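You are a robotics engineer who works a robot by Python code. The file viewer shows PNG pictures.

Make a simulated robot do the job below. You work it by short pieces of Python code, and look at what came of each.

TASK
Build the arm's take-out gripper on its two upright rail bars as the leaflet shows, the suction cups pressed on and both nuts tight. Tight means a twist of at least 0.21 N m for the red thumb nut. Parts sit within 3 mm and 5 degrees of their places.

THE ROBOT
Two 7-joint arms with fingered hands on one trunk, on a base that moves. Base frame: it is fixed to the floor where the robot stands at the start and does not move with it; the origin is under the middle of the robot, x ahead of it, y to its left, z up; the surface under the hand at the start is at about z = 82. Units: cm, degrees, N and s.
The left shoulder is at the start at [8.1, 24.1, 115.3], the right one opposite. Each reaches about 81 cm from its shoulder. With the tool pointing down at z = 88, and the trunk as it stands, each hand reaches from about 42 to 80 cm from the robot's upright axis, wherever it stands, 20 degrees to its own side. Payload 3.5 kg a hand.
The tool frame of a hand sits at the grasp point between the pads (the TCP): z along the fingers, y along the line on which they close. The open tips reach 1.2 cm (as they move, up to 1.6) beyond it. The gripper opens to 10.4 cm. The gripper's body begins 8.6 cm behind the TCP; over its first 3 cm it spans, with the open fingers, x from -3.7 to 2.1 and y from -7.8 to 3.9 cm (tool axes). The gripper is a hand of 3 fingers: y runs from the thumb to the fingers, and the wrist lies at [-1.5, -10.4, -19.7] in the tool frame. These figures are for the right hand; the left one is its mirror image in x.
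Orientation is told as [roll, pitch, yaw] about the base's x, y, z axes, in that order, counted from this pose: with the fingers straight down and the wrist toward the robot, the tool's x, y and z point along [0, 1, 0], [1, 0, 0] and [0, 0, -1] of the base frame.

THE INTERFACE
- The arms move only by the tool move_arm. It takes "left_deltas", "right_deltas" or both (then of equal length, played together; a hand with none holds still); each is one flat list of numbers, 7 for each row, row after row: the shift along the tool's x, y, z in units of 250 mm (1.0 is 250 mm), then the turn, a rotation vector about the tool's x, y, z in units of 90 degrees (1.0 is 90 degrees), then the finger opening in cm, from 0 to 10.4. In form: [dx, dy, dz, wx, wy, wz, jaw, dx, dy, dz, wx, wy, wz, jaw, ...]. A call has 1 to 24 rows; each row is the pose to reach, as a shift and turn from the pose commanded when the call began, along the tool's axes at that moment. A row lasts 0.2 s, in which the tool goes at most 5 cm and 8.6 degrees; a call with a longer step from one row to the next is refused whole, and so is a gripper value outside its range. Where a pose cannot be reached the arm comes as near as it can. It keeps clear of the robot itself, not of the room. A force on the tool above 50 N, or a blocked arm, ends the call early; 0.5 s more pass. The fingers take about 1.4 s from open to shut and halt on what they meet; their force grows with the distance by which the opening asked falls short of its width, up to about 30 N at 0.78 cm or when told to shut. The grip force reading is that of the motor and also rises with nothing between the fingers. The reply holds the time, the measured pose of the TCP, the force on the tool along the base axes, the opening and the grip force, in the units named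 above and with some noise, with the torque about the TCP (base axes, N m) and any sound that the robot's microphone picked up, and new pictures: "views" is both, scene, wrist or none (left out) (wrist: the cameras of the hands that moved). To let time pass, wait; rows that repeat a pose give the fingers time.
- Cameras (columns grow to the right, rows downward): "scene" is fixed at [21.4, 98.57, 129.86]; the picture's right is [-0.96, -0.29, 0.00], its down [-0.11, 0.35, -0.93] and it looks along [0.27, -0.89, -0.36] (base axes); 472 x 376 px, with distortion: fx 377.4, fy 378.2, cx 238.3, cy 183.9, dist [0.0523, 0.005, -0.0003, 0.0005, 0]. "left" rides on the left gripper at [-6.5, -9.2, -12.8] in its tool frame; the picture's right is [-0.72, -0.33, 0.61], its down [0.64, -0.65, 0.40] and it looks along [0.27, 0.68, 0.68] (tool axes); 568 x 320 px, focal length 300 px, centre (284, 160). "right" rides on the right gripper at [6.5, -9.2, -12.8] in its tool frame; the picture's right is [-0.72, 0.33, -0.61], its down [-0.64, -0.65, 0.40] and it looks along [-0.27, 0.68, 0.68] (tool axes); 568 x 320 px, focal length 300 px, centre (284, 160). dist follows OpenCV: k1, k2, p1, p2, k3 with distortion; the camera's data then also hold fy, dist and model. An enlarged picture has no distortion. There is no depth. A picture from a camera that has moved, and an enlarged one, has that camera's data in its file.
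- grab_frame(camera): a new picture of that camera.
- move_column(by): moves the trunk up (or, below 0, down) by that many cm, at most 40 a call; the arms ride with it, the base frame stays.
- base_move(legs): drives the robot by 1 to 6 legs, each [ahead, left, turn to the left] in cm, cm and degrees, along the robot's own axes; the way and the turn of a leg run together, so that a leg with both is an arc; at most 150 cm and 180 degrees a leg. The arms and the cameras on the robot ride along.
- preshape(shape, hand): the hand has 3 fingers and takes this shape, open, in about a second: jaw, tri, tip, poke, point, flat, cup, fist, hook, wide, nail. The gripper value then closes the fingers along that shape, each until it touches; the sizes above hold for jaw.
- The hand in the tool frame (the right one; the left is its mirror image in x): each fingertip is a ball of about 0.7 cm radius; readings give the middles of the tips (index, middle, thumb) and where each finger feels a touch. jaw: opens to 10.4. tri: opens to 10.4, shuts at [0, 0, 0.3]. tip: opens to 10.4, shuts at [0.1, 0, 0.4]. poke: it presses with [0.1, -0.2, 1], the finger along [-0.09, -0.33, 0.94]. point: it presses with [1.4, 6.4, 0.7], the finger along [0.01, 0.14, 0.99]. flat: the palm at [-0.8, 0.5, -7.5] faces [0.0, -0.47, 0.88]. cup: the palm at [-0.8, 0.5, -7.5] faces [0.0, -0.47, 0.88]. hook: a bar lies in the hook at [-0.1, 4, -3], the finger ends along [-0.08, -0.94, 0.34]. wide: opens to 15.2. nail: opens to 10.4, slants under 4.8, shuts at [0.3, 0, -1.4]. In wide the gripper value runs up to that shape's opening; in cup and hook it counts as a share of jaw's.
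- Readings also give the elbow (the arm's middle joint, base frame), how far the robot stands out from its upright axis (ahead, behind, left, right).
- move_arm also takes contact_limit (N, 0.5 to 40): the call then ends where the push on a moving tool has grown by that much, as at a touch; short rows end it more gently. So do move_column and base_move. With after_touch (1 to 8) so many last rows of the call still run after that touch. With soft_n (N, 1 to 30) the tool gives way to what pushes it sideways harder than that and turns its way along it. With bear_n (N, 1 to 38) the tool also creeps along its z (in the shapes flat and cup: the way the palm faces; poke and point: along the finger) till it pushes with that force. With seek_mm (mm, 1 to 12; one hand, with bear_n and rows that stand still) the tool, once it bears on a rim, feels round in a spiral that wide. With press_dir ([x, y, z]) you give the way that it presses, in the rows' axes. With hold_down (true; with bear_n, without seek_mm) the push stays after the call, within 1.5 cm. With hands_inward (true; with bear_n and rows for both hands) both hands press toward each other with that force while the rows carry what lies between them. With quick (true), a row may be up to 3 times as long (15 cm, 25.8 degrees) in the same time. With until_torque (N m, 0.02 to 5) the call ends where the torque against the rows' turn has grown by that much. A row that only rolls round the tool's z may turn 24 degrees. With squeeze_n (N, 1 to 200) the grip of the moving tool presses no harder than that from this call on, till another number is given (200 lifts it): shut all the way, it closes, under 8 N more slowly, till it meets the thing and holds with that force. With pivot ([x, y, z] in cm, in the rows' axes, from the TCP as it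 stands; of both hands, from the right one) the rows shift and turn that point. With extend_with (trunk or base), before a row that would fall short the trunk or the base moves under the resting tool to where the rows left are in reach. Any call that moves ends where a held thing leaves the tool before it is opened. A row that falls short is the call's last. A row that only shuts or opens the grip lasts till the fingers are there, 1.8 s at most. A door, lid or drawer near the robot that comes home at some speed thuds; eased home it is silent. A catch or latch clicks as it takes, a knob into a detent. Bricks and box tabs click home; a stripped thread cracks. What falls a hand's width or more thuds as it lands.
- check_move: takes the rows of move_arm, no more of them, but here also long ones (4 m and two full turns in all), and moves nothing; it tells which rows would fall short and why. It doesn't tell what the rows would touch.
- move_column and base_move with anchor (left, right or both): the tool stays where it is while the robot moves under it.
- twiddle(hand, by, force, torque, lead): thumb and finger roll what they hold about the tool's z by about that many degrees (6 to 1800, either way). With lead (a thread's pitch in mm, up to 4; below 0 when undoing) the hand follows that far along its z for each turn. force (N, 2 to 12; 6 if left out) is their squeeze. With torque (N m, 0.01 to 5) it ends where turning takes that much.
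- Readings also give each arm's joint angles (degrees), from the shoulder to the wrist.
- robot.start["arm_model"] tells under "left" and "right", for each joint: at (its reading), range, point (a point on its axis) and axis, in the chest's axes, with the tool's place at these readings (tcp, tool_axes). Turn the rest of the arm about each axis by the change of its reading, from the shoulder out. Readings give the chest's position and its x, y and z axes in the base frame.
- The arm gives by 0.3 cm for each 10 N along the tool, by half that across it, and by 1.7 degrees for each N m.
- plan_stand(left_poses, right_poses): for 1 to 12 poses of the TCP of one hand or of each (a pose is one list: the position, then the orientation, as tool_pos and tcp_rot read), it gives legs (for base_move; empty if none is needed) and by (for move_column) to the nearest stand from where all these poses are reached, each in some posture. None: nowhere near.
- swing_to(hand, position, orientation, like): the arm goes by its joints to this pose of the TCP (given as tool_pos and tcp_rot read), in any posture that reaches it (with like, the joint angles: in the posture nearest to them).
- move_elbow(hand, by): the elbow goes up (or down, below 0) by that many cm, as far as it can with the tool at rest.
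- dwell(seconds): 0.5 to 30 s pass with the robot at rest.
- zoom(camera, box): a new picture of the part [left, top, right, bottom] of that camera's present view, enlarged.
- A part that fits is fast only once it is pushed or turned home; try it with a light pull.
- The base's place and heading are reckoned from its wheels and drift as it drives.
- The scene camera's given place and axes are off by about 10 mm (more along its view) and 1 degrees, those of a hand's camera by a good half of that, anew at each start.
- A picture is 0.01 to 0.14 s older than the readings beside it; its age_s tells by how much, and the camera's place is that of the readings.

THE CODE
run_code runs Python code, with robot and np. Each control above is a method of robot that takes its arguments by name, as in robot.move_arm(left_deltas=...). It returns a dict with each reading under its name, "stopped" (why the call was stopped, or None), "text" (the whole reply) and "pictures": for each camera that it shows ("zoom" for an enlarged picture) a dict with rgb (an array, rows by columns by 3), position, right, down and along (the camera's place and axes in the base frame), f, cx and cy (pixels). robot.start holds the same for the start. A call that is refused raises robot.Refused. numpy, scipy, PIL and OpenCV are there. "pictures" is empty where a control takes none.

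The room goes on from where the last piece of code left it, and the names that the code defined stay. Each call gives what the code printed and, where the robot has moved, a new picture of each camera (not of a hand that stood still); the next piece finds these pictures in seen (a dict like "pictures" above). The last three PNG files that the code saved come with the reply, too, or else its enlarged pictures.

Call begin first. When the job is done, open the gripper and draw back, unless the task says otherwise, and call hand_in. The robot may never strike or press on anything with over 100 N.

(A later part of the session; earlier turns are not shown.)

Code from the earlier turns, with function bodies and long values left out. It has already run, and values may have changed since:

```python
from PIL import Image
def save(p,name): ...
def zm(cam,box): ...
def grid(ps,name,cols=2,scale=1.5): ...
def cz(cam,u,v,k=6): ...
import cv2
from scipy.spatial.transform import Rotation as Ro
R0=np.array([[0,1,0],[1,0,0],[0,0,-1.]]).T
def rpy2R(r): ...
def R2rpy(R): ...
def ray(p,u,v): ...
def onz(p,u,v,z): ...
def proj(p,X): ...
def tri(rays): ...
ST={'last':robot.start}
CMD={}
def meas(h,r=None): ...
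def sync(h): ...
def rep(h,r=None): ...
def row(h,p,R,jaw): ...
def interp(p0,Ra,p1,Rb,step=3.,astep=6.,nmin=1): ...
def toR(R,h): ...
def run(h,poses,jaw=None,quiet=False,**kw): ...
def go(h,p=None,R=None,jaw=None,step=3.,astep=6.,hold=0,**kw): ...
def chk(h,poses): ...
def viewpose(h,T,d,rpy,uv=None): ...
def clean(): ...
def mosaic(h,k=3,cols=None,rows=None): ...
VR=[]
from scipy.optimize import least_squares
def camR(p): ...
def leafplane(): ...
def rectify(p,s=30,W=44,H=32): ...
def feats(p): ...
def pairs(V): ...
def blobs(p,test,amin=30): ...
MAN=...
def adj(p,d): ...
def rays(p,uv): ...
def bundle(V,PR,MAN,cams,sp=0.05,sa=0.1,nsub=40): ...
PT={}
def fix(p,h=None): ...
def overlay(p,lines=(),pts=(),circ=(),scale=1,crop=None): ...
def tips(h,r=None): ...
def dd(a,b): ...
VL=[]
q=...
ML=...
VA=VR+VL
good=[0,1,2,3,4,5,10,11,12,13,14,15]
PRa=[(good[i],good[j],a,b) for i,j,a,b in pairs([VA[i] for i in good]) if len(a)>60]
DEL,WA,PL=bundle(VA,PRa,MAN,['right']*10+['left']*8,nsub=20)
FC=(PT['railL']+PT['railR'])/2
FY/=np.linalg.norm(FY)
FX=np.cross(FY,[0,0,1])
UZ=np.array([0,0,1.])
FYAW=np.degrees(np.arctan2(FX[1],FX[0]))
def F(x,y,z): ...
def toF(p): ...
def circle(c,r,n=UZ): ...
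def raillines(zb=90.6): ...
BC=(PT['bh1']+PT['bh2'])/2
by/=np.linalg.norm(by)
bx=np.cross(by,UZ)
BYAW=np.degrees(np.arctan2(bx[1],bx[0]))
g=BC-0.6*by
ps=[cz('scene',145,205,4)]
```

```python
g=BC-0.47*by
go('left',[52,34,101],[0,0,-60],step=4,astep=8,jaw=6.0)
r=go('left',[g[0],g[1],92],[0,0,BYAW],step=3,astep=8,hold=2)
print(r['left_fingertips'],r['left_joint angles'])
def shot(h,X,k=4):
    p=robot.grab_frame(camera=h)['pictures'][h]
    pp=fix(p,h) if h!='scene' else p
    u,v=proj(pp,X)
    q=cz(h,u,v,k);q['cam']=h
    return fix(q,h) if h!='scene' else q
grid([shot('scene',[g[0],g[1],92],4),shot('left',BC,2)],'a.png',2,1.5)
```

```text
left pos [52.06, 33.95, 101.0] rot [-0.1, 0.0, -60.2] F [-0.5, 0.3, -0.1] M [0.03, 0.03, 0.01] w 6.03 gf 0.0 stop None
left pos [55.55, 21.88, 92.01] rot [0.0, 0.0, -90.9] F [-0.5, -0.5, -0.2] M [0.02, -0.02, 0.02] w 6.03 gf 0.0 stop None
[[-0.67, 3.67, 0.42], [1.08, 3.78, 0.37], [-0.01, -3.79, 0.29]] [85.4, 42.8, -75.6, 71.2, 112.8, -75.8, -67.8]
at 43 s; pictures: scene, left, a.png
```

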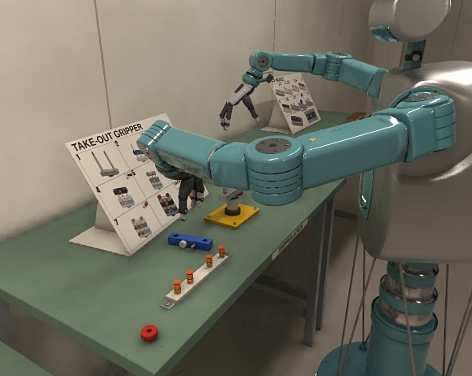

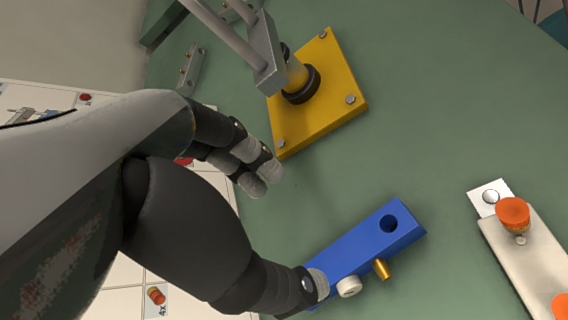

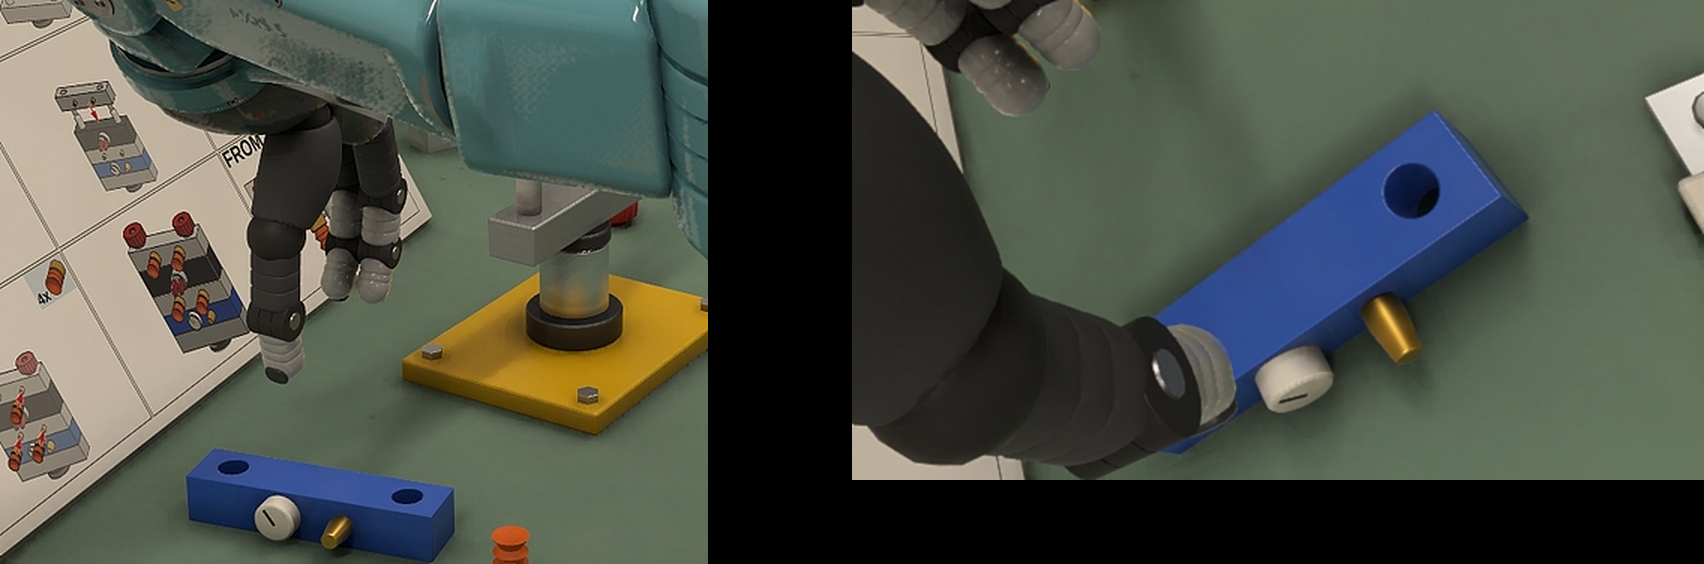

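```python
def avg(h,n=4):
    ps=[];Rs=[];Fs=[];Ms=[]
    for i in range(n):
        r=robot.dwell(seconds=0.5);ST['last']=r;p,R=meas(h);ps.append(p);Rs.append(R);Fs.append(r[h+'_contact_force']);Ms.append(r[h+'_moment'])
    ST['F']=np.mean(Fs,0);ST['M']=np.mean(Ms,0);ST['sd']=np.std(ps,0)
    return np.mean(ps,0),Ro.from_matrix(Rs).mean().as_matrix()
def fine(h,p=None,R=None,n=4,it=2,**kw):
    p=CMD[h][0].copy() if p is None else np.array(p,float);R=toR(R,h)
    if np.linalg.norm(p-CMD[h][0])>1e-3 or np.abs(R-CMD[h][1]).max()>1e-4: go(h,p,R,quiet=True,**kw)
    for i in range(it):
        pm,Rm=avg(h,n);CMD[h]=(pm,Rm)
        e=pm-p;a=Ro.from_matrix(Rm@R.T).as_rotvec(degrees=True)
        if np.linalg.norm(e)<0.04 and np.linalg.norm(a)<0.15: break
        go(h,p,R,quiet=True)
    pm,Rm=avg(h,n)
    print('fine err',pm-p,Ro.from_matrix(Rm@R.T).as_rotvec(degrees=True),'sd',ST['sd'],'F',ST['F'])
    return pm,Rm
fine('left',[g[0],g[1],87],[0,0,BYAW],step=2)
r=go('left',[g[0],g[1],83.9],step=1,contact_limit=4)
pm,Rm=avg('left');print(pm,g)
grid([shot('scene',BC,6),shot('left',BC,2.5)],'a.png',2,1.5)
```

```text
fine err [ 0.02 -0.15 -0.14] [-0.1   0.03 -0.41] sd [0. 0. 0.] F [ 0.42 -0.23  0.05]
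left pos [55.39, 21.96, 83.79] rot [0.0, -0.1, -91.4] F [-0.3, 0.4, 0.1] M [0.02, 0.0, -0.01] w 6.03 gf 0.1 stop None
[55.38 21.95 83.8 ] [55.56 22.09 84.3 ]
at 54 s; pictures: scene, left, a.png
```

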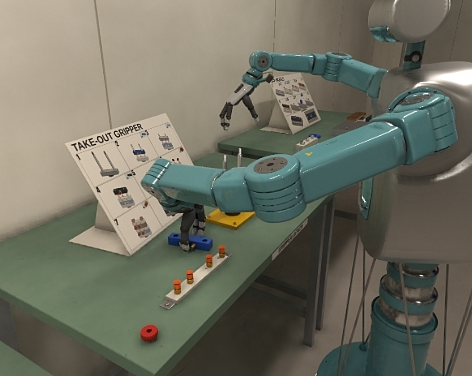

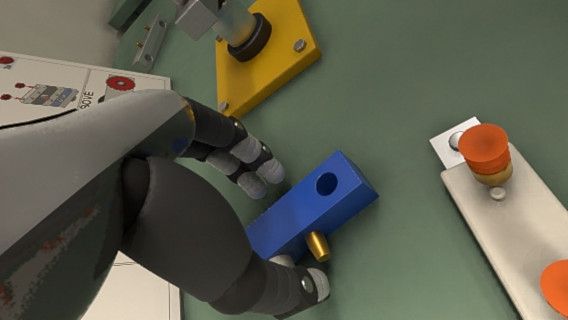

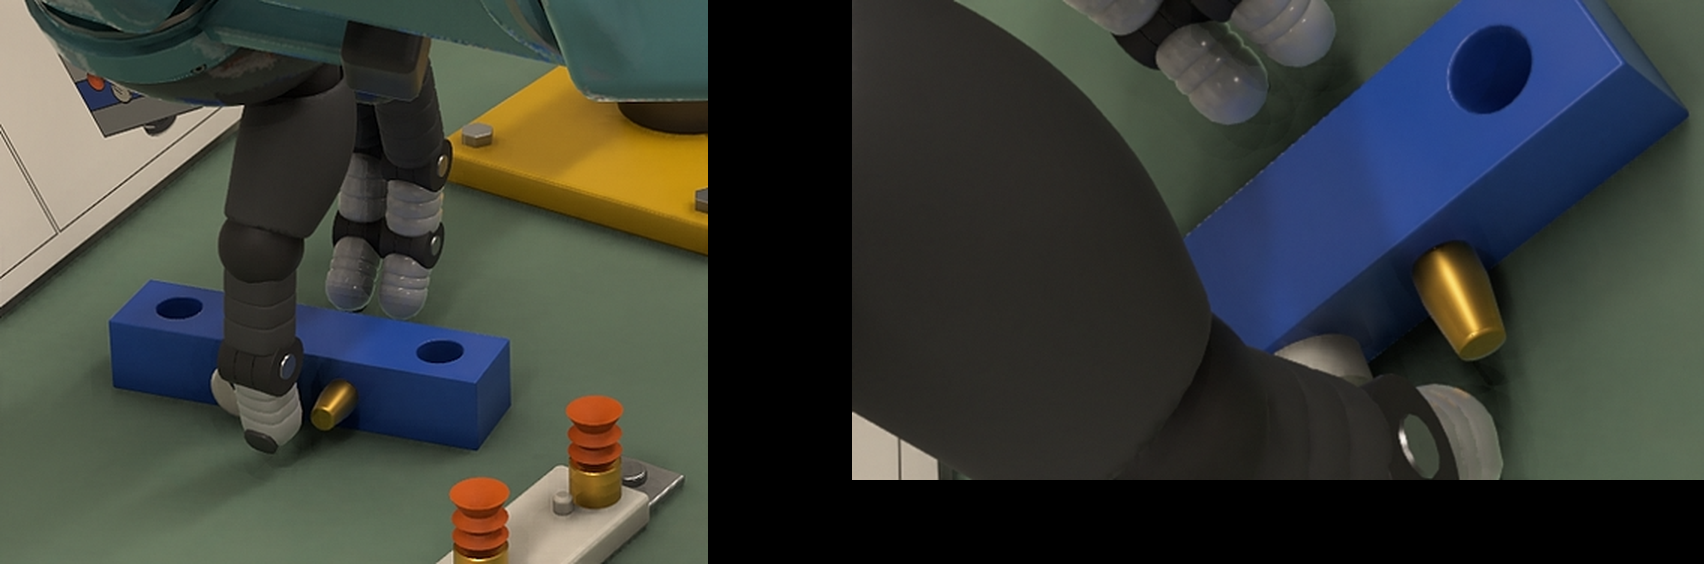

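```python
def nudge(h,d=(0,0,0),w=(0,0,0),hold=1,**kw):
    p,R=CMD[h]
    return go(h,p+np.array(d,float),Ro.from_rotvec(w,degrees=True).as_matrix()@R,hold=hold,quiet=True,**kw)
def show(h):
    p,R=meas(h);return np.r_[p,R2rpy(R)]
print(show('left'))
for d in [(0,0,0),(0.1,0,0),(0.1,0,0),(0,0.1,0),(0,0.1,0),(0,0,0.1),(0,0,0.1),(0,0,0),(0,0,-0.1)]:
    nudge('left',d);print(d,show('left'),ST['last']['left_joint angles'],ST['last']['chest position'])
```

```text
[ 55.38  21.95  83.8    0.     0.   -91.4 ]
(0, 0, 0) [ 55.38  21.95  83.8    0.    -0.1  -91.4 ] [78.1, 40.4, -77.6, 65.9, 112.2, -69.7, -75.7] [5.76, 0.01, 116.68]
(0.1, 0, 0) [ 55.44  21.93  83.8    0.    -0.1  -91.4 ] [78.1, 40.2, -77.6, 65.7, 112.1, -69.8, -75.8] [5.76, 0.01, 116.68]
(0.1, 0, 0) [ 55.66  22.11  83.81  -0.2   -0.1  -91.3 ] [78.1, 40.1, -77.5, 65.2, 112.2, -70.0, -76.0] [5.76, 0.01, 116.68]
(0, 0.1, 0) [ 55.67  22.08  83.82  -0.1   -0.2  -91.4 ] [78.1, 40.0, -77.5, 65.3, 112.2, -69.9, -76.0] [5.76, 0.01, 116.68]
(0, 0.1, 0) [ 55.63  22.16  83.73  -0.2   -0.2  -91.4 ] [78.1, 40.0, -77.4, 64.9, 112.2, -70.1, -76.3] [5.76, 0.01, 116.68]
(0, 0, 0.1) [ 55.58  22.08  84.04  -0.1   -0.2  -91.4 ] [78.2, 40.0, -77.4, 65.0, 112.2, -70.2, -76.1] [5.76, 0.01, 116.68]
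(0, 0, 0.1) [ 55.64  22.21  83.99  -0.2   -0.1  -91.4 ] [78.3, 40.1, -77.4, 65.1, 112.2, -70.3, -76.0] [5.76, 0.01, 116.68]
(0, 0, 0) [ 55.65  22.22  84.    -0.1   -0.1  -91.4 ] [78.3, 40.1, -77.4, 65.1, 112.2, -70.3, -76.0] [5.76, 0.01, 116.68]
(0, 0, -0.1) [ 55.75  22.18  83.86   0.     0.   -91.3 ] [78.2, 40.0, -77.4, 65.0, 112.2, -70.2, -76.1] [5.76, 0.01, 116.68]
at 59 s; pictures: scene
```

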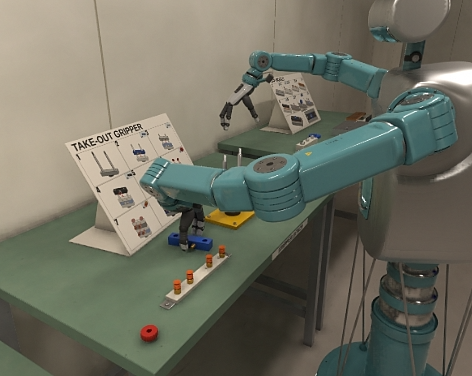

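```python
nudge('left',(-0.12,-0.1,0),(0,0,0.3));print(show('left'))
r=go('left',jaw=3.6,hold=2)
grid([shot('scene',BC,6),shot('left',BC,2.5)],'a.png',2,1.5)
r=go('left',jaw=0,hold=3,squeeze_n=22)
print(r['text'])
grid([shot('scene',BC,6),shot('left',BC,2.5)],'b.png',2,1.5)
```

```text
[ 55.6   22.06  84.09   0.     0.   -90.9 ]
left pos [55.6, 22.1, 84.08] rot [0.0, -0.1, -91.0] F [-0.1, 0.0, -0.4] M [-0.01, -0.03, -0.01] w 3.64 gf 0.0 stop None
left pos [55.6, 22.11, 84.04] rot [-0.1, -0.1, -90.9] F [0.5, 0.4, 0.1] M [0.01, 0.0, 0.02] w 2.14 gf 15.8 stop None
clock: 62.9
left_tool_pos: [55.6, 22.11, 84.04]
left_tcp_rot: [-0.1, -0.1, -90.9]
left_contact_force: [0.5, 0.4, 0.1]
left_mean force: [-0.03, -0.03, -0.18]
left_moment: [0.01, 0.0, 0.02]
left_grip_width: 2.14
left_gripper_force: 15.8
left_shape: jaw
left_fingertips: [[-0.61, 1.77, 0.41], [1.11, 1.8, 0.32], [0.02, -1.85, 0.39]]
left_touch: [[-0.58, 1.3, 0.44], [1.08, 1.31, 0.28], [-0.12, -1.36, 0.37]]
left_joint angles: [78.0, 40.6, -77.4, 66.2, 112.0, -69.6, -75.2]
left_elbow: [31.16, 41.87, 108.02]
right_tool_pos: [57.7, -29.74, 102.65]
right_tcp_rot: [0.1, 10.2, 29.8]
right_contact_force: [0.4, 0.1, 0.0]
right_mean force: [0.1, -0.12, -0.15]
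right_moment: [-0.01, 0.0, -0.02]
right_grip_width: 10.34
right_gripper_force: 0.0
right_shape: jaw
right_fingertips: [[0.62, 5.75, 0.28], [-1.15, 5.89, 0.44], [-0.03, -5.89, 0.18]]
right_joint angles: [115.8, 53.3, -100.6, 85.5, 98.8, -66.8, 2.0]
right_elbow: [27.16, -46.42, 121.95]
left joints allow a turn about the tool's z of: [50.0, -240.0]
trunk travel left (down, up): [-26.3, 49.1]
robot x, y, heading: [0.28, 0.23, 0.1]
stands out: [65.7, 24.0, 48.3, 53.3]
chest position: [5.77, 0.01, 116.68]
chest axes: [[0.9871, 0.0, -0.1601], [0.0, 1.0, 0.0], [0.1601, 0.0, 0.9871]]
at 63 s; pictures: scene, left, a.png, b.png
```

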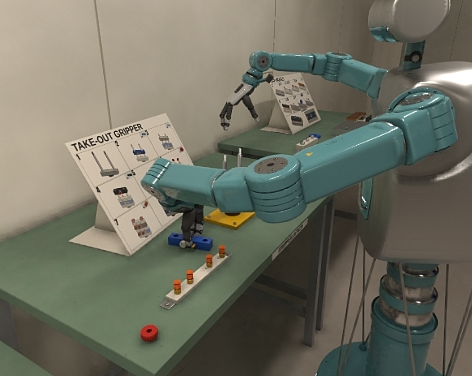

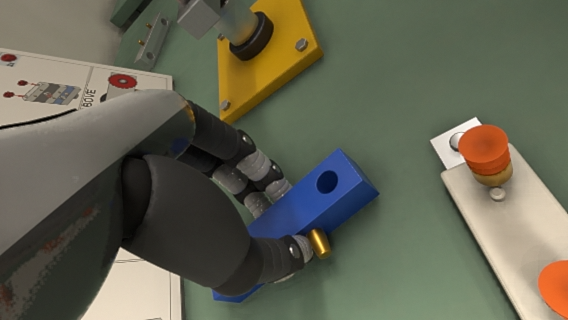

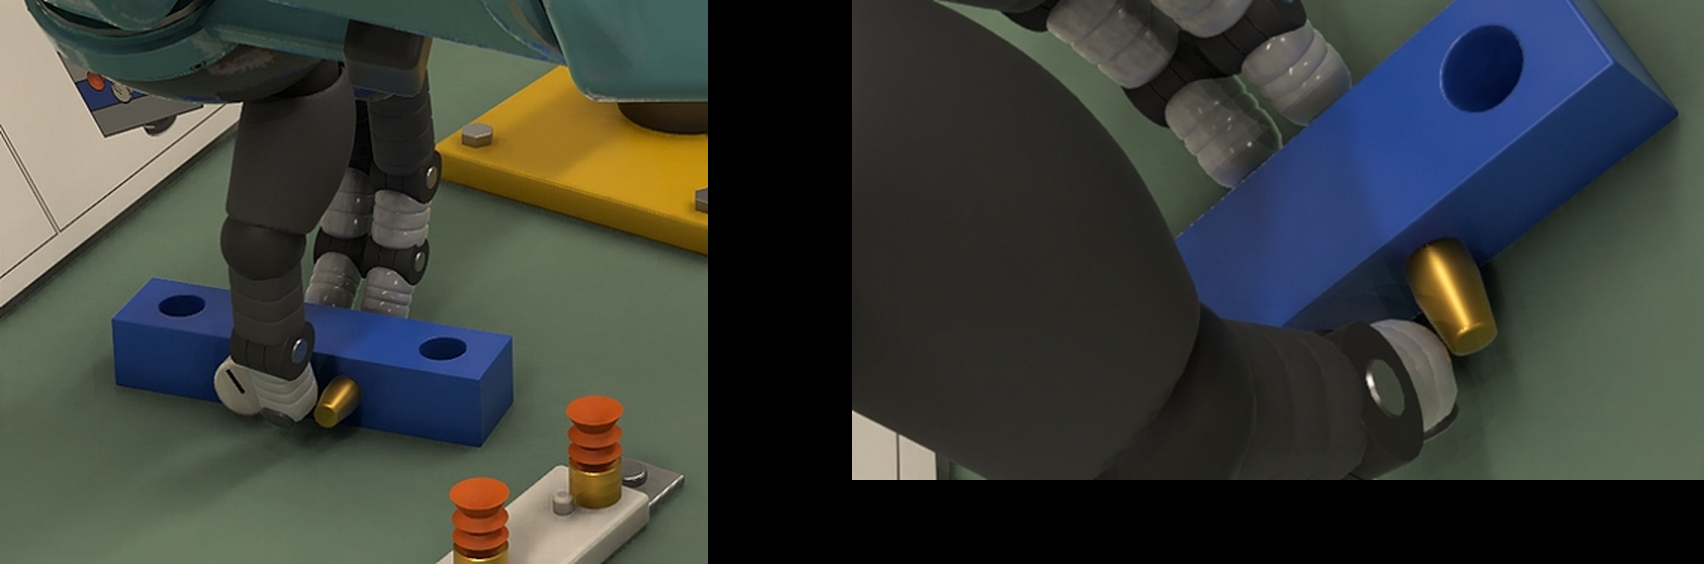

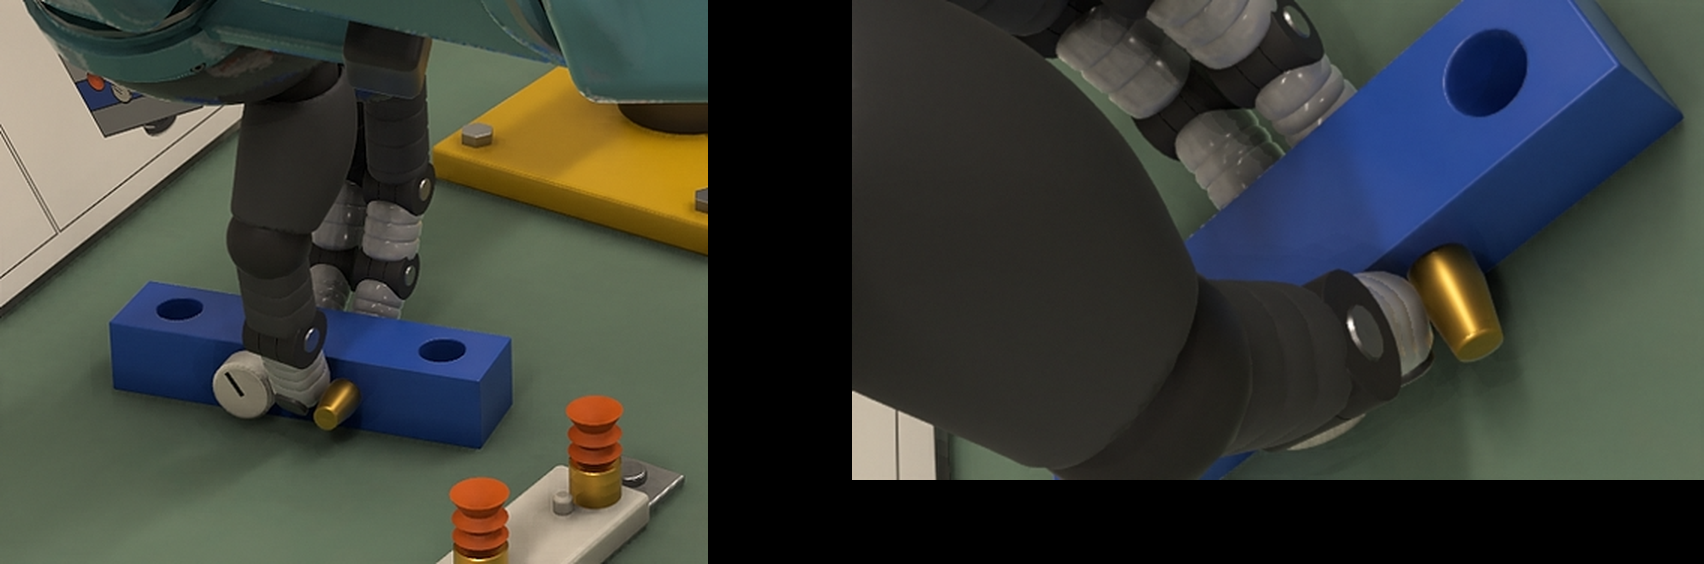

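```python
p0=CMD['left'][0]
r=go('left',p0+[0,0,2],step=0.7,hold=2);print(r['left_mean force'])
r=go('left',p0+[0,0,10],step=2,hold=2);print(r['left_mean force'],r['left_fingertips'],r['left_touch'])
def big(h,box=None,k=3):
    # mosaic of the area round the fingers
    if box is None: box=(189.33,106.67,2,2) if h=='left' else (0,106.67,2,2)
    l,t,nc,nr=box;W,H=568,320
    out=np.zeros((H*nr,W*nc,3),np.uint8);ps=[]
    for j in range(nr):
        for i in range(nc):
            p=zm(h,[l+i*W/k,t+j*H/k,min(W,l+(i+1)*W/k),min(H,t+(j+1)*H/k)]);ps.append(p);out[j*H:(j+1)*H,i*W:(i+1)*W]=p['rgb']
    q=dict(ps[0]);q.update(rgb=out,cam=h,tool=meas(h));clean()
    return fix(q,h)
q=big('left',(150,106.67,2,2));save(q,'a.png')
```

```text
left pos [55.46, 22.07, 85.93] rot [-0.1, 0.0, -90.9] F [0.7, -0.8, 0.2] M [-0.05, 0.02, -0.01] w 0.36 gf 0.0 stop stopped in row 5 (left hand): the held thing left the tool; the commanded pose is now the measured one
[0.0, -0.01, -0.21]
left pos [55.71, 22.36, 94.21] rot [0.0, -0.1, -90.9] F [0.6, 0.0, 0.1] M [0.0, 0.01, -0.01] w 0.0 gf 22.1 stop None
Traceback (most recent call last):
  File "code28", line 4, in <module>
    r=go('left',p0+[0,0,10],step=2,hold=2);print(r['left_mean force'],r['left_fingertips'],r['left_touch'])
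                                                                                           ~^^^^^^^^^^^^^^
KeyError: 'left_touch'
at 66 s; pictures: scene, left
```

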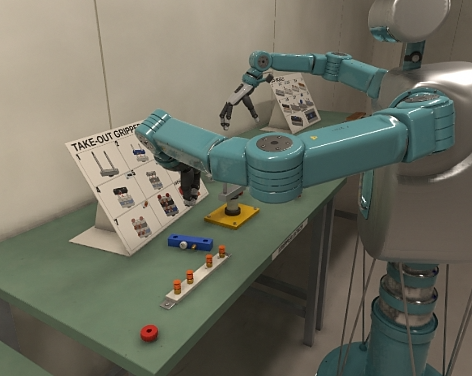

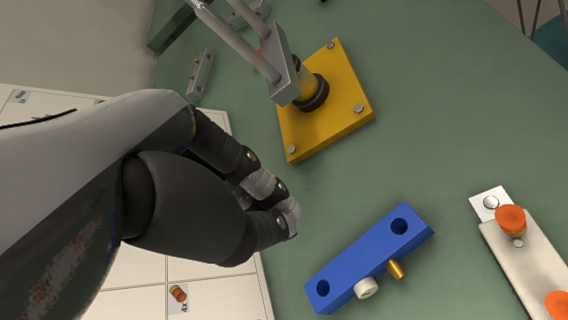

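```python
def big(h,box=None,k=3):
    if box is None: box=(150,106.67,2,2) if h=='left' else (40,106.67,2,2)
    l,t,nc,nr=box;W,H=568,320
    out=np.zeros((H*nr,W*nc,3),np.uint8);ps=[]
    for j in range(nr):
        for i in range(nc):
            p=zm(h,[l+i*W/k,t+j*H/k,min(W,l+(i+1)*W/k),min(H,t+(j+1)*H/k)]);ps.append(p);out[j*H:(j+1)*H,i*W:(i+1)*W]=p['rgb']
    q=dict(ps[0]);q.update(rgb=out,cam=h,tool=meas(h));clean()
    return fix(q,h)
def boxlines(c,R,dx,dy,dz,holes=True,hr=0.65):
    # c: middle; R columns: back, left, up
    V=lambda a,b,d:c+R@np.array([a*dx/2,b*dy/2,d*dz/2])
    L=[[V(-1,-1,s),V(-1,1,s),V(1,1,s),V(1,-1,s),V(-1,-1,s)] for s in(1,-1)]+[[V(a,b,-1),V(a,b,1)] for a in(1,-1) for b in(1,-1)]
    if holes: L+=[circle(c+R@np.array([0,y,dz/2]),hr,R[:,2]) for y in(4,-4)]
    return L
def Rz(a): return Ro.from_euler('z',a,degrees=True).as_matrix()
q=big('left');
Image.fromarray(overlay(q,boxlines(BC-[0,0,1.1],Rz(BYAW),2.5,11.1,2.2))).save('a.png')
print(ST['last']['left_fingertips'])
r=go('left',[56,31,88],[0,0,-70])
r=go('left',[56,31,84.5],step=1,contact_limit=3)
r=go('left',[56,31,82.3],step=0.15,contact_limit=2);print(r['text'])
print(tips('left'))
r=go('left',[56,31,88])
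```

```text
[[-0.47, 0.34, 0.33], [1.05, 0.16, 0.33], [0.2, -0.11, 0.04]]
left pos [55.99, 31.3, 87.96] rot [-0.1, -0.3, -69.8] F [0.3, 0.1, -0.2] M [0.01, -0.01, -0.01] w 0.0 gf 21.7 stop None
left pos [55.96, 31.15, 84.49] rot [-0.2, -0.1, -69.9] F [-0.3, -0.3, -0.3] M [0.01, 0.01, -0.01] w 0.0 gf 21.9 stop None
left pos [56.05, 31.15, 83.06] rot [-0.1, -0.1, -69.9] F [-0.1, -0.2, 0.9] M [-0.04, 0.01, 0.0] w 0.0 gf 21.9 stop stopped in row 12 (left hand): the force on the tool changed by as much as was asked; the commanded pose now lies on the row's line, as far along as the tool got
clock: 72.1
left_tool_pos: [56.05, 31.15, 83.06]
left_tcp_rot: [-0.1, -0.1, -69.9]
left_contact_force: [-0.1, -0.2, 0.9]
left_moment: [-0.04, 0.01, 0.0]
left_grip_width: 0.0
left_gripper_force: 21.9
left_shape: jaw
left_fingertips: [[-0.47, 0.34, 0.33], [1.05, 0.16, 0.33], [0.2, -0.11, 0.04]]
left_joint angles: [74.8, 52.4, -75.9, 69.1, 112.3, -60.5, -66.1]
left_elbow: [26.74, 46.13, 108.64]
right_tool_pos: [57.68, -29.74, 102.65]
right_tcp_rot: [0.1, 10.2, 29.8]
right_contact_force: [0.6, 0.4, 0.3]
right_moment: [0.01, 0.01, 0.01]
right_grip_width: 10.34
right_gripper_force: 0.0
right_shape: jaw
right_fingertips: [[0.62, 5.75, 0.28], [-1.15, 5.89, 0.44], [-0.03, -5.89, 0.18]]
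right_joint angles: [115.9, 53.3, -100.6, 85.5, 98.8, -66.9, 2.0]
right_elbow: [27.32, -46.52, 121.84]
left joints allow a turn about the tool's z of: [50.0, -220.0]
trunk travel left (down, up): [-26.1, 49.3]
robot x, y, heading: [0.28, 0.23, 0.1]
stands out: [65.7, 24.0, 52.9, 53.3]
chest position: [5.77, 0.01, 116.63]
chest axes: [[0.987, 0.0, -0.1605], [0.0, 1.0, 0.0], [0.1605, 0.0, 0.987]]
stopped in row 12 (left hand): the force on the tool changed by as much as was asked; the commanded pose now lies on the row's line, as far along as the tool got
[array([55.73, 30.67, 82.73]), array([57.09, 31.36, 82.73]), array([56.2 , 31.32, 83.02])]
left pos [55.91, 30.92, 88.08] rot [-0.1, -0.1, -69.9] F [1.0, 0.3, -0.2] M [-0.02, 0.0, 0.01] w 0.0 gf 22.1 stop None
at 73 s; pictures: scene, left, a.png
```

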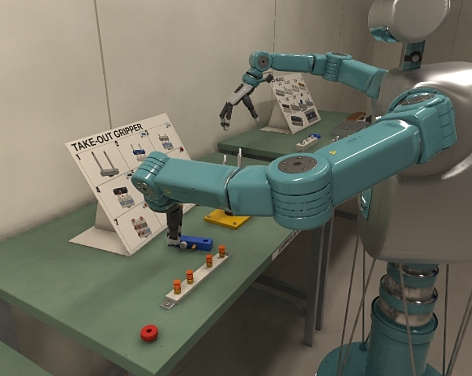

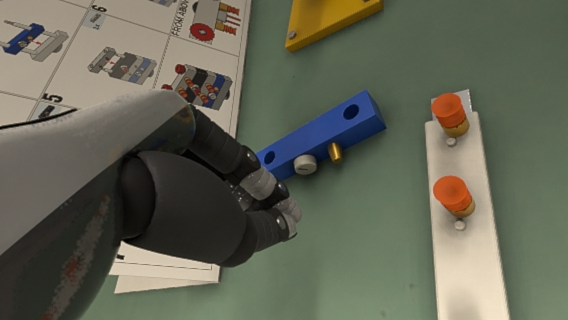

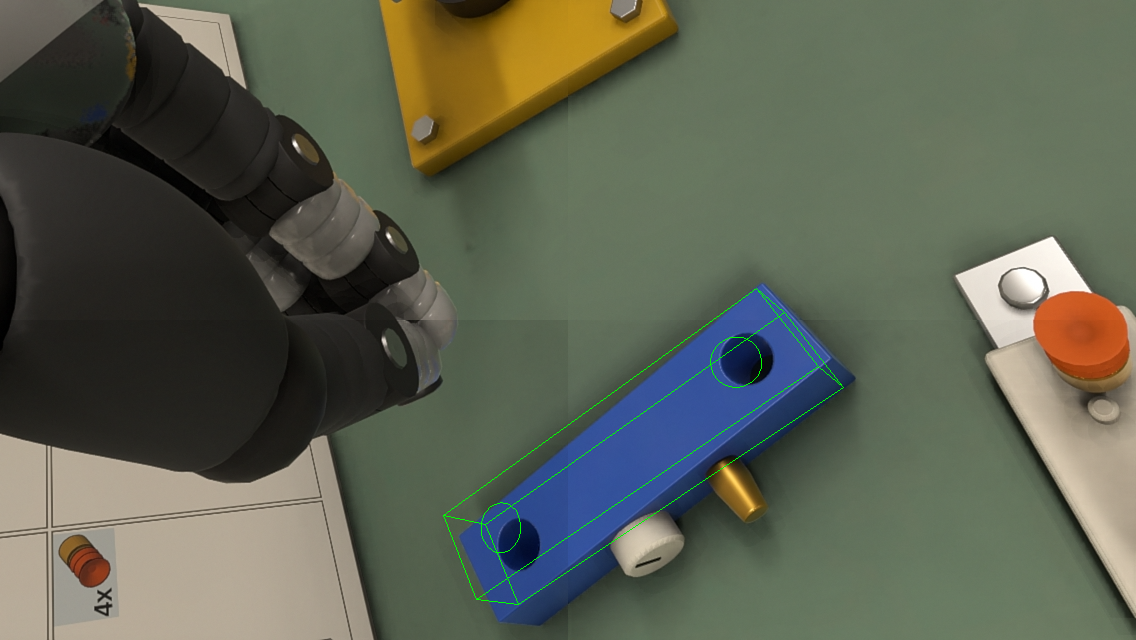

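```python
TZ=82.05
from scipy.ndimage import map_coordinates,gaussian_filter
def boxmodel(dx,dy,dz,hr=0.65,n=14):
    # returns samples: point, tangent, face normals (two)
    S_=[];h=np.array([dx,dy,dz])/2
    for ax in range(3):
        o=[a for a in range(3) if a!=ax];m=max(5,int(h[ax]*2*3))
        for s0 in(1,-1):
            for s1 in(1,-1):
                for t in np.linspace(-0.85,0.85,m):
                    p=np.zeros(3);p[ax]=t*h[ax];p[o[0]]=s0*h[o[0]];p[o[1]]=s1*h[o[1]]
                    S_.append((p,np.eye(3)[ax],s0*np.eye(3)[o[0]],s1*np.eye(3)[o[1]]))
    if hr:
        for y in(4,-4):
            for s in (1,-1):
                for a in np.linspace(0,2*np.pi,20,endpoint=False):
                    S_.append((np.array([hr*np.cos(a),y+hr*np.sin(a),s*h[2]]),np.array([-np.sin(a),np.cos(a),0]),s*UZ,s*UZ))
    return [np.array(x) for x in zip(*S_)]
def fitmodel(pics,model,c,R,dof=(0,1,2,3,4,5),ws=(14,8,4,3),masks=None,thr=2.5,verbose=True):
    Pm,Tm,N1,N2=model;c=np.array(c,float);dof=list(dof)
    ims=[gaussian_filter(np.asarray(p['rgb']).astype(float),(1,1,0)) for p in pics]
    for w in ws:
        obs=[]
        for k,(p,im) in enumerate(zip(pics,ims)):
            X=c+Pm@R.T;v=p['position']-X;v/=np.linalg.norm(v,axis=1)[:,None]
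            vis=(np.sum(N1@R.T*v,1)>0.08)|(np.sum(N2@R.T*v,1)>0.08)
            u=proj(p,X);t=proj(p,X+0.05*Tm@R.T)-u;t/=np.linalg.norm(t,axis=1)[:,None]+1e-9;nn=np.c_[-t[:,1],t[:,0]]
            H,W=im.shape[:2];vis&=(u[:,0]>w+2)&(u[:,0]<W-w-2)&(u[:,1]>w+2)&(u[:,1]<H-w-2)
            if masks is not None and masks[k] is not None:
                ui=np.clip(u.astype(int),0,[W-1,H-1]);vis&=masks[k][ui[:,1],ui[:,0]]
            idx=np.where(vis)[0];s=np.arange(-w-1,w+1.01,0.5)
            if len(idx)==0: continue
            pr=0
            for tt in(-2,0,2):
                q=u[idx,None,:]+s[None,:,None]*nn[idx,None,:]+tt*t[idx,None,:]-0.5
                pr=pr+np.stack([map_coordinates(im[...,ch],[q[...,1],q[...,0]],order=1) for ch in range(3)],-1)/3
            gr=np.linalg.norm(pr[:,2:]-pr[:,:-2],axis=2);sm=s[1:-1]
            j=np.argmax(gr*np.exp(-0.5*(sm/(0.9*w))**2),1);ok=(gr[np.arange(len(j)),j]>thr)&(j>0)&(j<len(sm)-1)
            obs.append((p,idx[ok],u[idx[ok]]+sm[j[ok],None]*nn[idx[ok]],nn[idx[ok]]))
        def un(x):
            d=np.zeros(6);d[dof]=x;return c+d[:3],Ro.from_rotvec(d[3:],degrees=True).as_matrix()@R
        def f(x):
            c2,R2=un(x);return np.concatenate([np.sum((proj(p,c2+Pm[i]@R2.T)-m)*nn,1) for p,i,m,nn in obs])
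        s_=least_squares(f,np.zeros(len(dof)),loss='cauchy',f_scale=max(0.8,w/5));c,R=un(s_.x)
    if verbose: print('fit n',len(s_.fun),'med',np.median(np.abs(s_.fun)).round(2),'c',c,'rpy',Ro.from_matrix(R).as_euler('xyz',degrees=True))
    return c,R
def from_holes(p,uvL,uvR,z):
    a=onz(p,*uvL,z);b=onz(p,*uvR,z);y=a-b;print('hole dist',np.linalg.norm(y));y/=np.linalg.norm(y)
    return (a+b)/2,np.array([np.cross(y,UZ),y,UZ]).T
BLUE=(2.5,11.1,2.2)
c,Rb=from_holes(q,(518,544),(746,358),TZ+2.2)
c,Rb=fitmodel([q],boxmodel(*BLUE),c-[0,0,1.1],Rb,dof=(0,1,2,5))
Image.fromarray(overlay(q,boxlines(c,Rb,*BLUE),crop=(400,250,900,640),scale=2.2)).save('a.png')
```

```text
hole dist 8.020520652325596
fit n 159 med 0.5 c [55.73 22.5  83.27] rpy [  0.     0.   -86.87]
at 73 s; pictures: a.png
```

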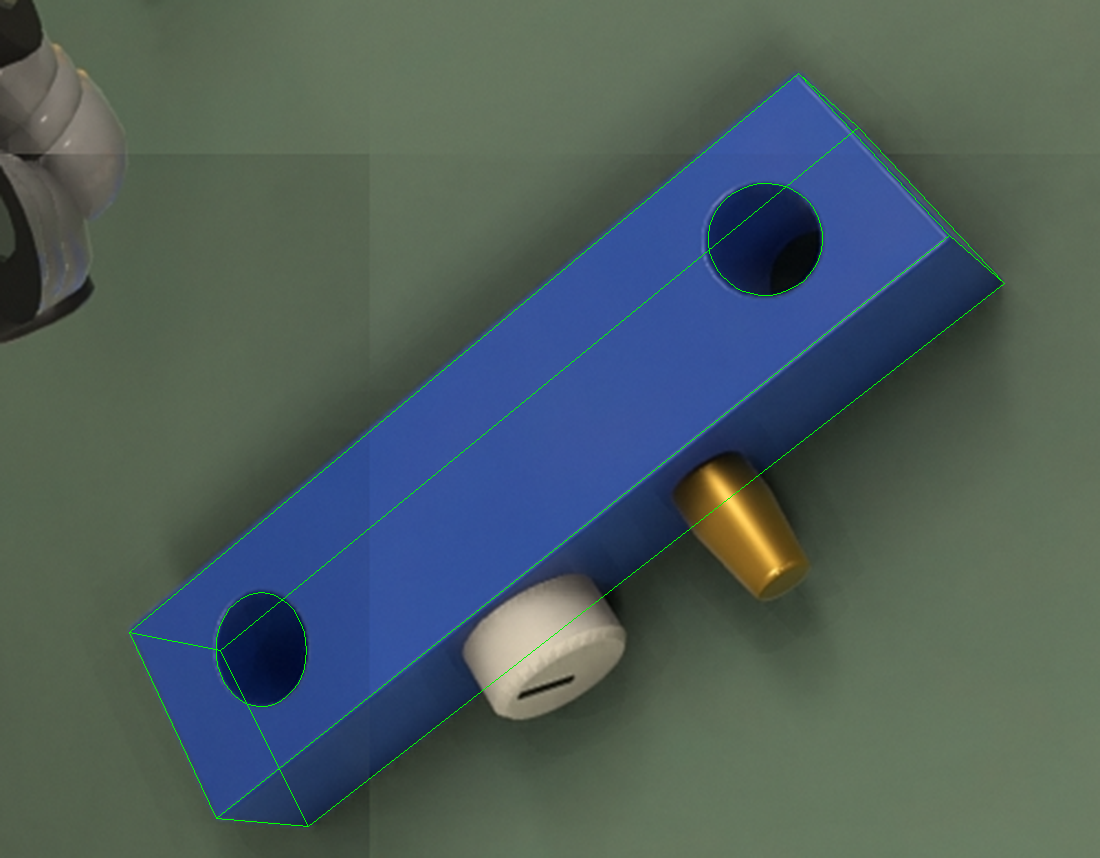

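```python
gp=onz(q,654.5,555.5,c[2]);print(Rb.T@(gp-c))
cb=np.array([c[0],c[1],TZ+1.1])
def Rx(a): return Ro.from_euler('x',a,degrees=True).as_matrix()
def Ry(a): return Ro.from_euler('y',a,degrees=True).as_matrix()
Rg=Rb@Rx(12)@R0
print(Rb.T@Rg)
pg=cb+Rb@np.array([-0.4,1.15,0.3])
print(chk('left',[(pg+[0,0,6],Rg),(pg,Rg),(pg+[0,0,22],Rg),(F(-0.4,1.15,105),Rz(FYAW)@Rx(12)@R0),(F(-0.4,1.15,92.3),Rz(FYAW)@Rx(12)@R0)]))
go('left',[56,28,91],jaw=5.6,hold=3)
go('left',pg+[0,0,5],Rg,hold=1)
fine('left',pg+[0,0,2.5],n=1,it=1)
go('left',pg,step=0.5,contact_limit=3)
grid([shot('scene',cb,6),shot('left',cb,2.5)],'a.png',2,1.5);print(pg)
```

```text
[-1.97  1.21  0.  ]
[[-0.    1.   -0.  ]
 [ 0.98 -0.    0.21]
 [ 0.21  0.   -0.98]]
every row is in reach
left fingertips at the last pose, as now bent (base frame): [[50.9, 3.5, 91.9], [51.1, 5.0, 92.3], [50.5, 4.2, 92.3]]
left pos [55.84, 28.11, 91.07] rot [-0.1, -0.1, -69.9] F [-0.4, -0.2, -0.5] M [-0.02, -0.01, 0.01] w 5.48 gf 0.1 stop None
left pos [56.68, 22.86, 88.48] rot [12.3, -0.1, -86.9] F [0.2, -0.6, -0.9] M [-0.03, -0.01, -0.01] w 5.52 gf 0.0 stop None
fine err [ 0.12 -0.01  0.02] [ 0.31 -0.18 -0.03] sd [0. 0. 0.] F [ 0.2 -0.3 -0.2]
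left pos [56.83, 22.96, 83.48] rot [12.3, 0.3, -86.9] F [-0.5, 0.5, -0.3] M [0.01, 0.01, -0.03] w 5.52 gf 0.0 stop None
[56.85 22.96 83.45]
at 79 s; pictures: scene, left, a.png
```

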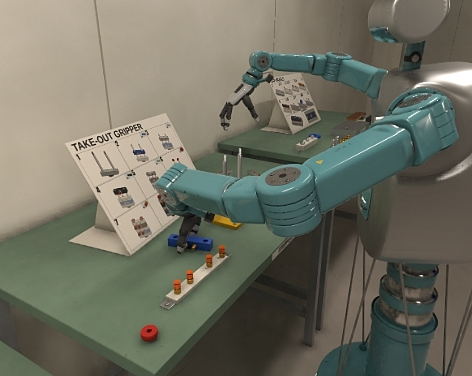

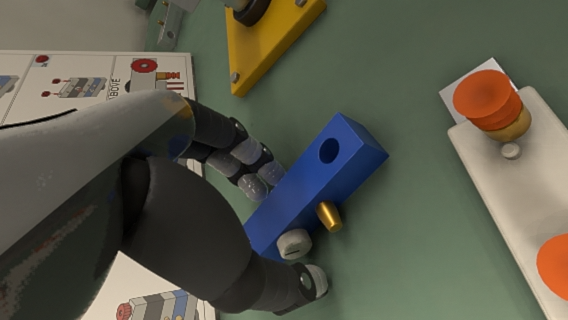

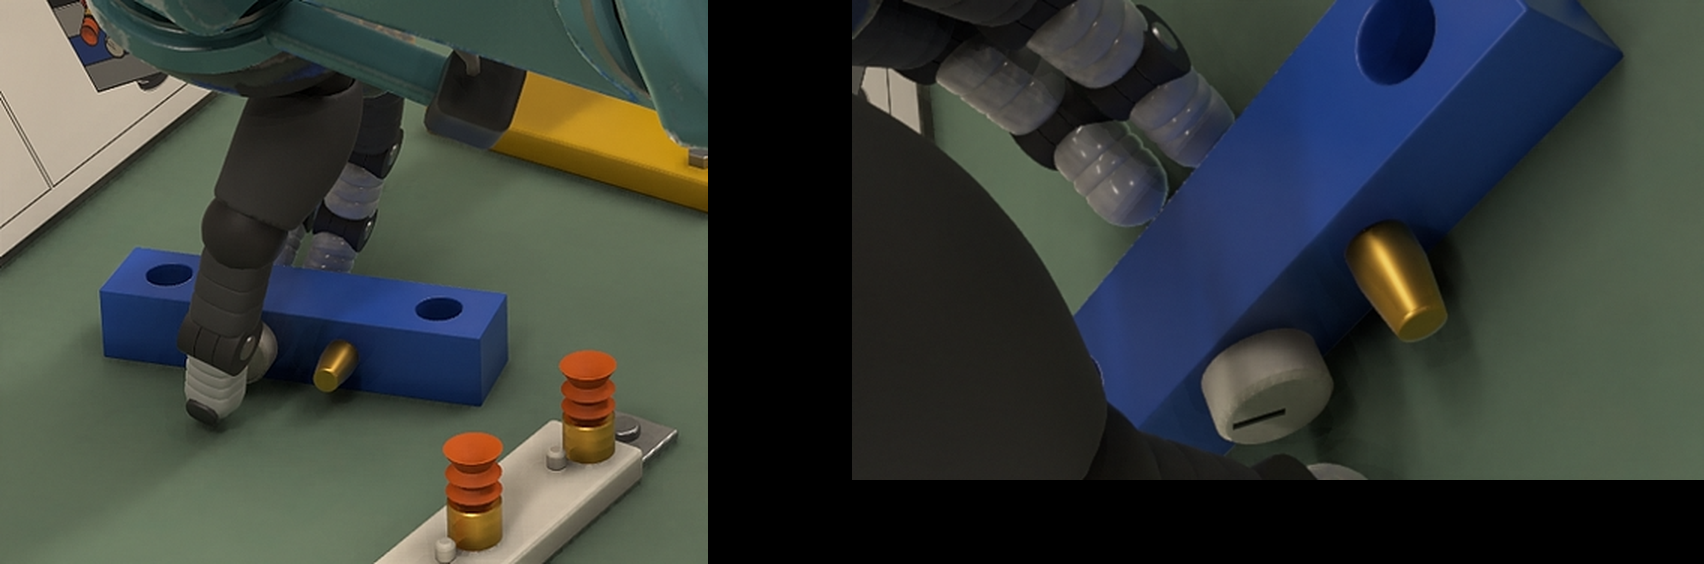

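```python
def fing(h):
    r=ST['last'];print('tips',r[h+'_fingertips'],'touch',r.get(h+'_touch'),'w',r[h+'_grip_width'],'gf',r[h+'_gripper_force'],'mean',r.get(h+'_mean force'))
go('left',jaw=0,hold=3,squeeze_n=12);fing('left')
a=[shot('scene',cb,6),shot('left',cb,2.5)]
go('left',CMD['left'][0]+[0,0,0.6],step=0.2,hold=3);fing('left')
a+=[shot('scene',cb,6),shot('left',cb,2.5)]
avg('left',4);fing('left');print(ST['F'])
grid(a,'a.png',2,1.3)
```

```text
left pos [56.84, 22.94, 83.43] rot [12.2, 0.2, -86.9] F [0.0, -0.4, 0.9] M [-0.05, -0.03, 0.01] w 2.84 gf 12.1 stop None
tips [[-0.58, 2.12, 0.36], [1.06, 2.17, 0.4], [-0.01, -2.3, 0.28]] touch [[-0.67, 1.68, 0.45], [1.14, 1.75, 0.44], [0.0, -1.71, 0.32]] w 2.84 gf 12.1 mean [-0.01, 0.01, -0.04]
left pos [56.71, 22.96, 84.09] rot [12.3, 0.3, -86.9] F [-0.3, 0.7, -1.6] M [0.03, -0.05, 0.01] w 2.92 gf 12.0 stop None
tips [[-0.58, 2.12, 0.36], [1.15, 2.1, 0.24], [-0.2, -2.29, 0.29]] touch [[-0.62, 1.63, 0.41], [1.06, 1.58, 0.3], [-0.11, -1.92, 0.25]] w 2.92 gf 12.0 mean [0.05, -0.49, -1.61]
tips [[-0.58, 2.12, 0.36], [1.15, 2.1, 0.24], [-0.2, -2.29, 0.29]] touch [[-0.63, 1.78, 0.46], [1.06, 1.57, 0.3], [-0.09, -1.74, 0.32]] w 2.93 gf 12.1 mean [-0.02, -0.01, -1.5]
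[ 0.48  0.1  -2.  ]
at 84 s; pictures: scene, left, a.png
```

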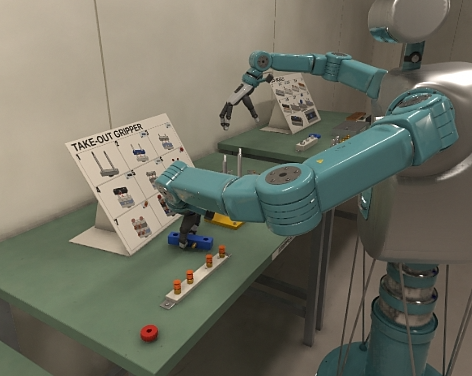

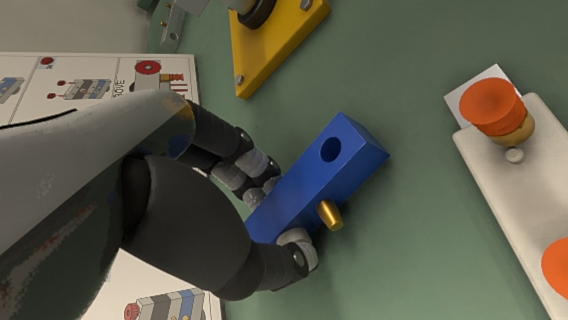

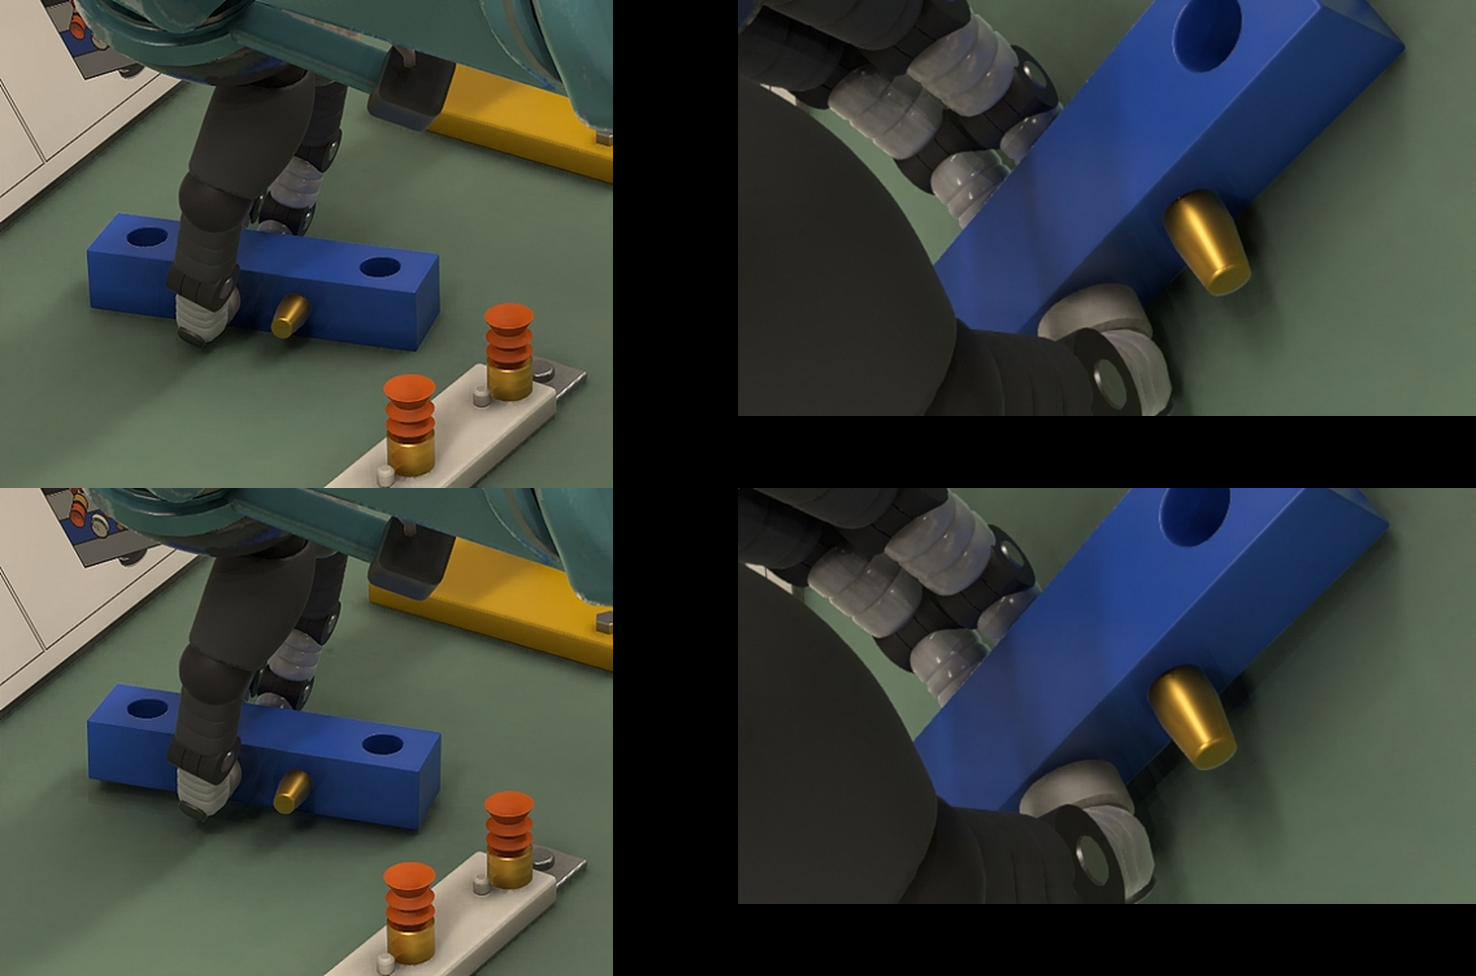

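```python
def bluemask(p):
    a=np.asarray(p['rgb']).astype(int);m=((a[...,2]>a[...,0]+25)&(a[...,2]>a[...,1]+15)).astype(np.uint8)
    return cv2.dilate(m,np.ones((15,15),np.uint8))>0
HELD={}
def inhand(h,dims,mask=None,ws=(16,8,4,3),box=None,name=None,model=None,dof=(0,1,2,3,4,5)):
    q=big(h,box);t,R=q['tool'];c0,R0_=HELD[h]
    c,Rb=fitmodel([q],model or boxmodel(*dims),t+R@c0,R@R0_,ws=ws,masks=[mask(q)] if mask else None,dof=dof)
    HELD[h]=(R.T@(c-t),R.T@Rb)
    print('in hand',HELD[h][0],'rot change',Ro.from_matrix(Rb@(R@R0_).T).as_rotvec(degrees=True))
    if name: Image.fromarray(overlay(q,boxlines(c,Rb,*dims))).save(name)
    return q,c,Rb
HELD['left']=(Rg.T@(cb-pg),Rg.T@Rb)
go('left',CMD['left'][0]+[0,0,2],step=0.5,hold=2);fing('left')
q,c,Rb1=inhand('left',BLUE,bluemask,name='a.png')
avg('left',6)
q,c,Rb1=inhand('left',BLUE,bluemask)
```

```text
left pos [56.81, 22.9, 86.01] rot [11.7, 0.2, -86.9] F [0.3, 0.6, -2.3] M [0.02, -0.01, -0.01] w 2.93 gf 12.0 stop None
tips [[-0.58, 2.12, 0.36], [1.11, 2.15, 0.37], [-0.01, -2.28, 0.31]] touch [[-0.61, 1.71, 0.45], [1.11, 1.75, 0.42], [0.01, -1.72, 0.24]] w 2.93 gf 12.0 mean [-0.08, 0.39, -1.69]
fit n 114 med 0.1 c [55.8  22.63 85.8 ] rpy [  0.96  -1.03 -87.17]
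in hand [-1.05  0.21  0.  ] rot change [-1.16 -1.32 -0.26]
fit n 114 med 0.13 c [55.78 22.61 85.79] rpy [  0.93  -1.02 -86.32]
in hand [-1.08  0.23 -0.01] rot change [0.01 0.03 0.85]
at 89 s; pictures: scene, left, a.png
```

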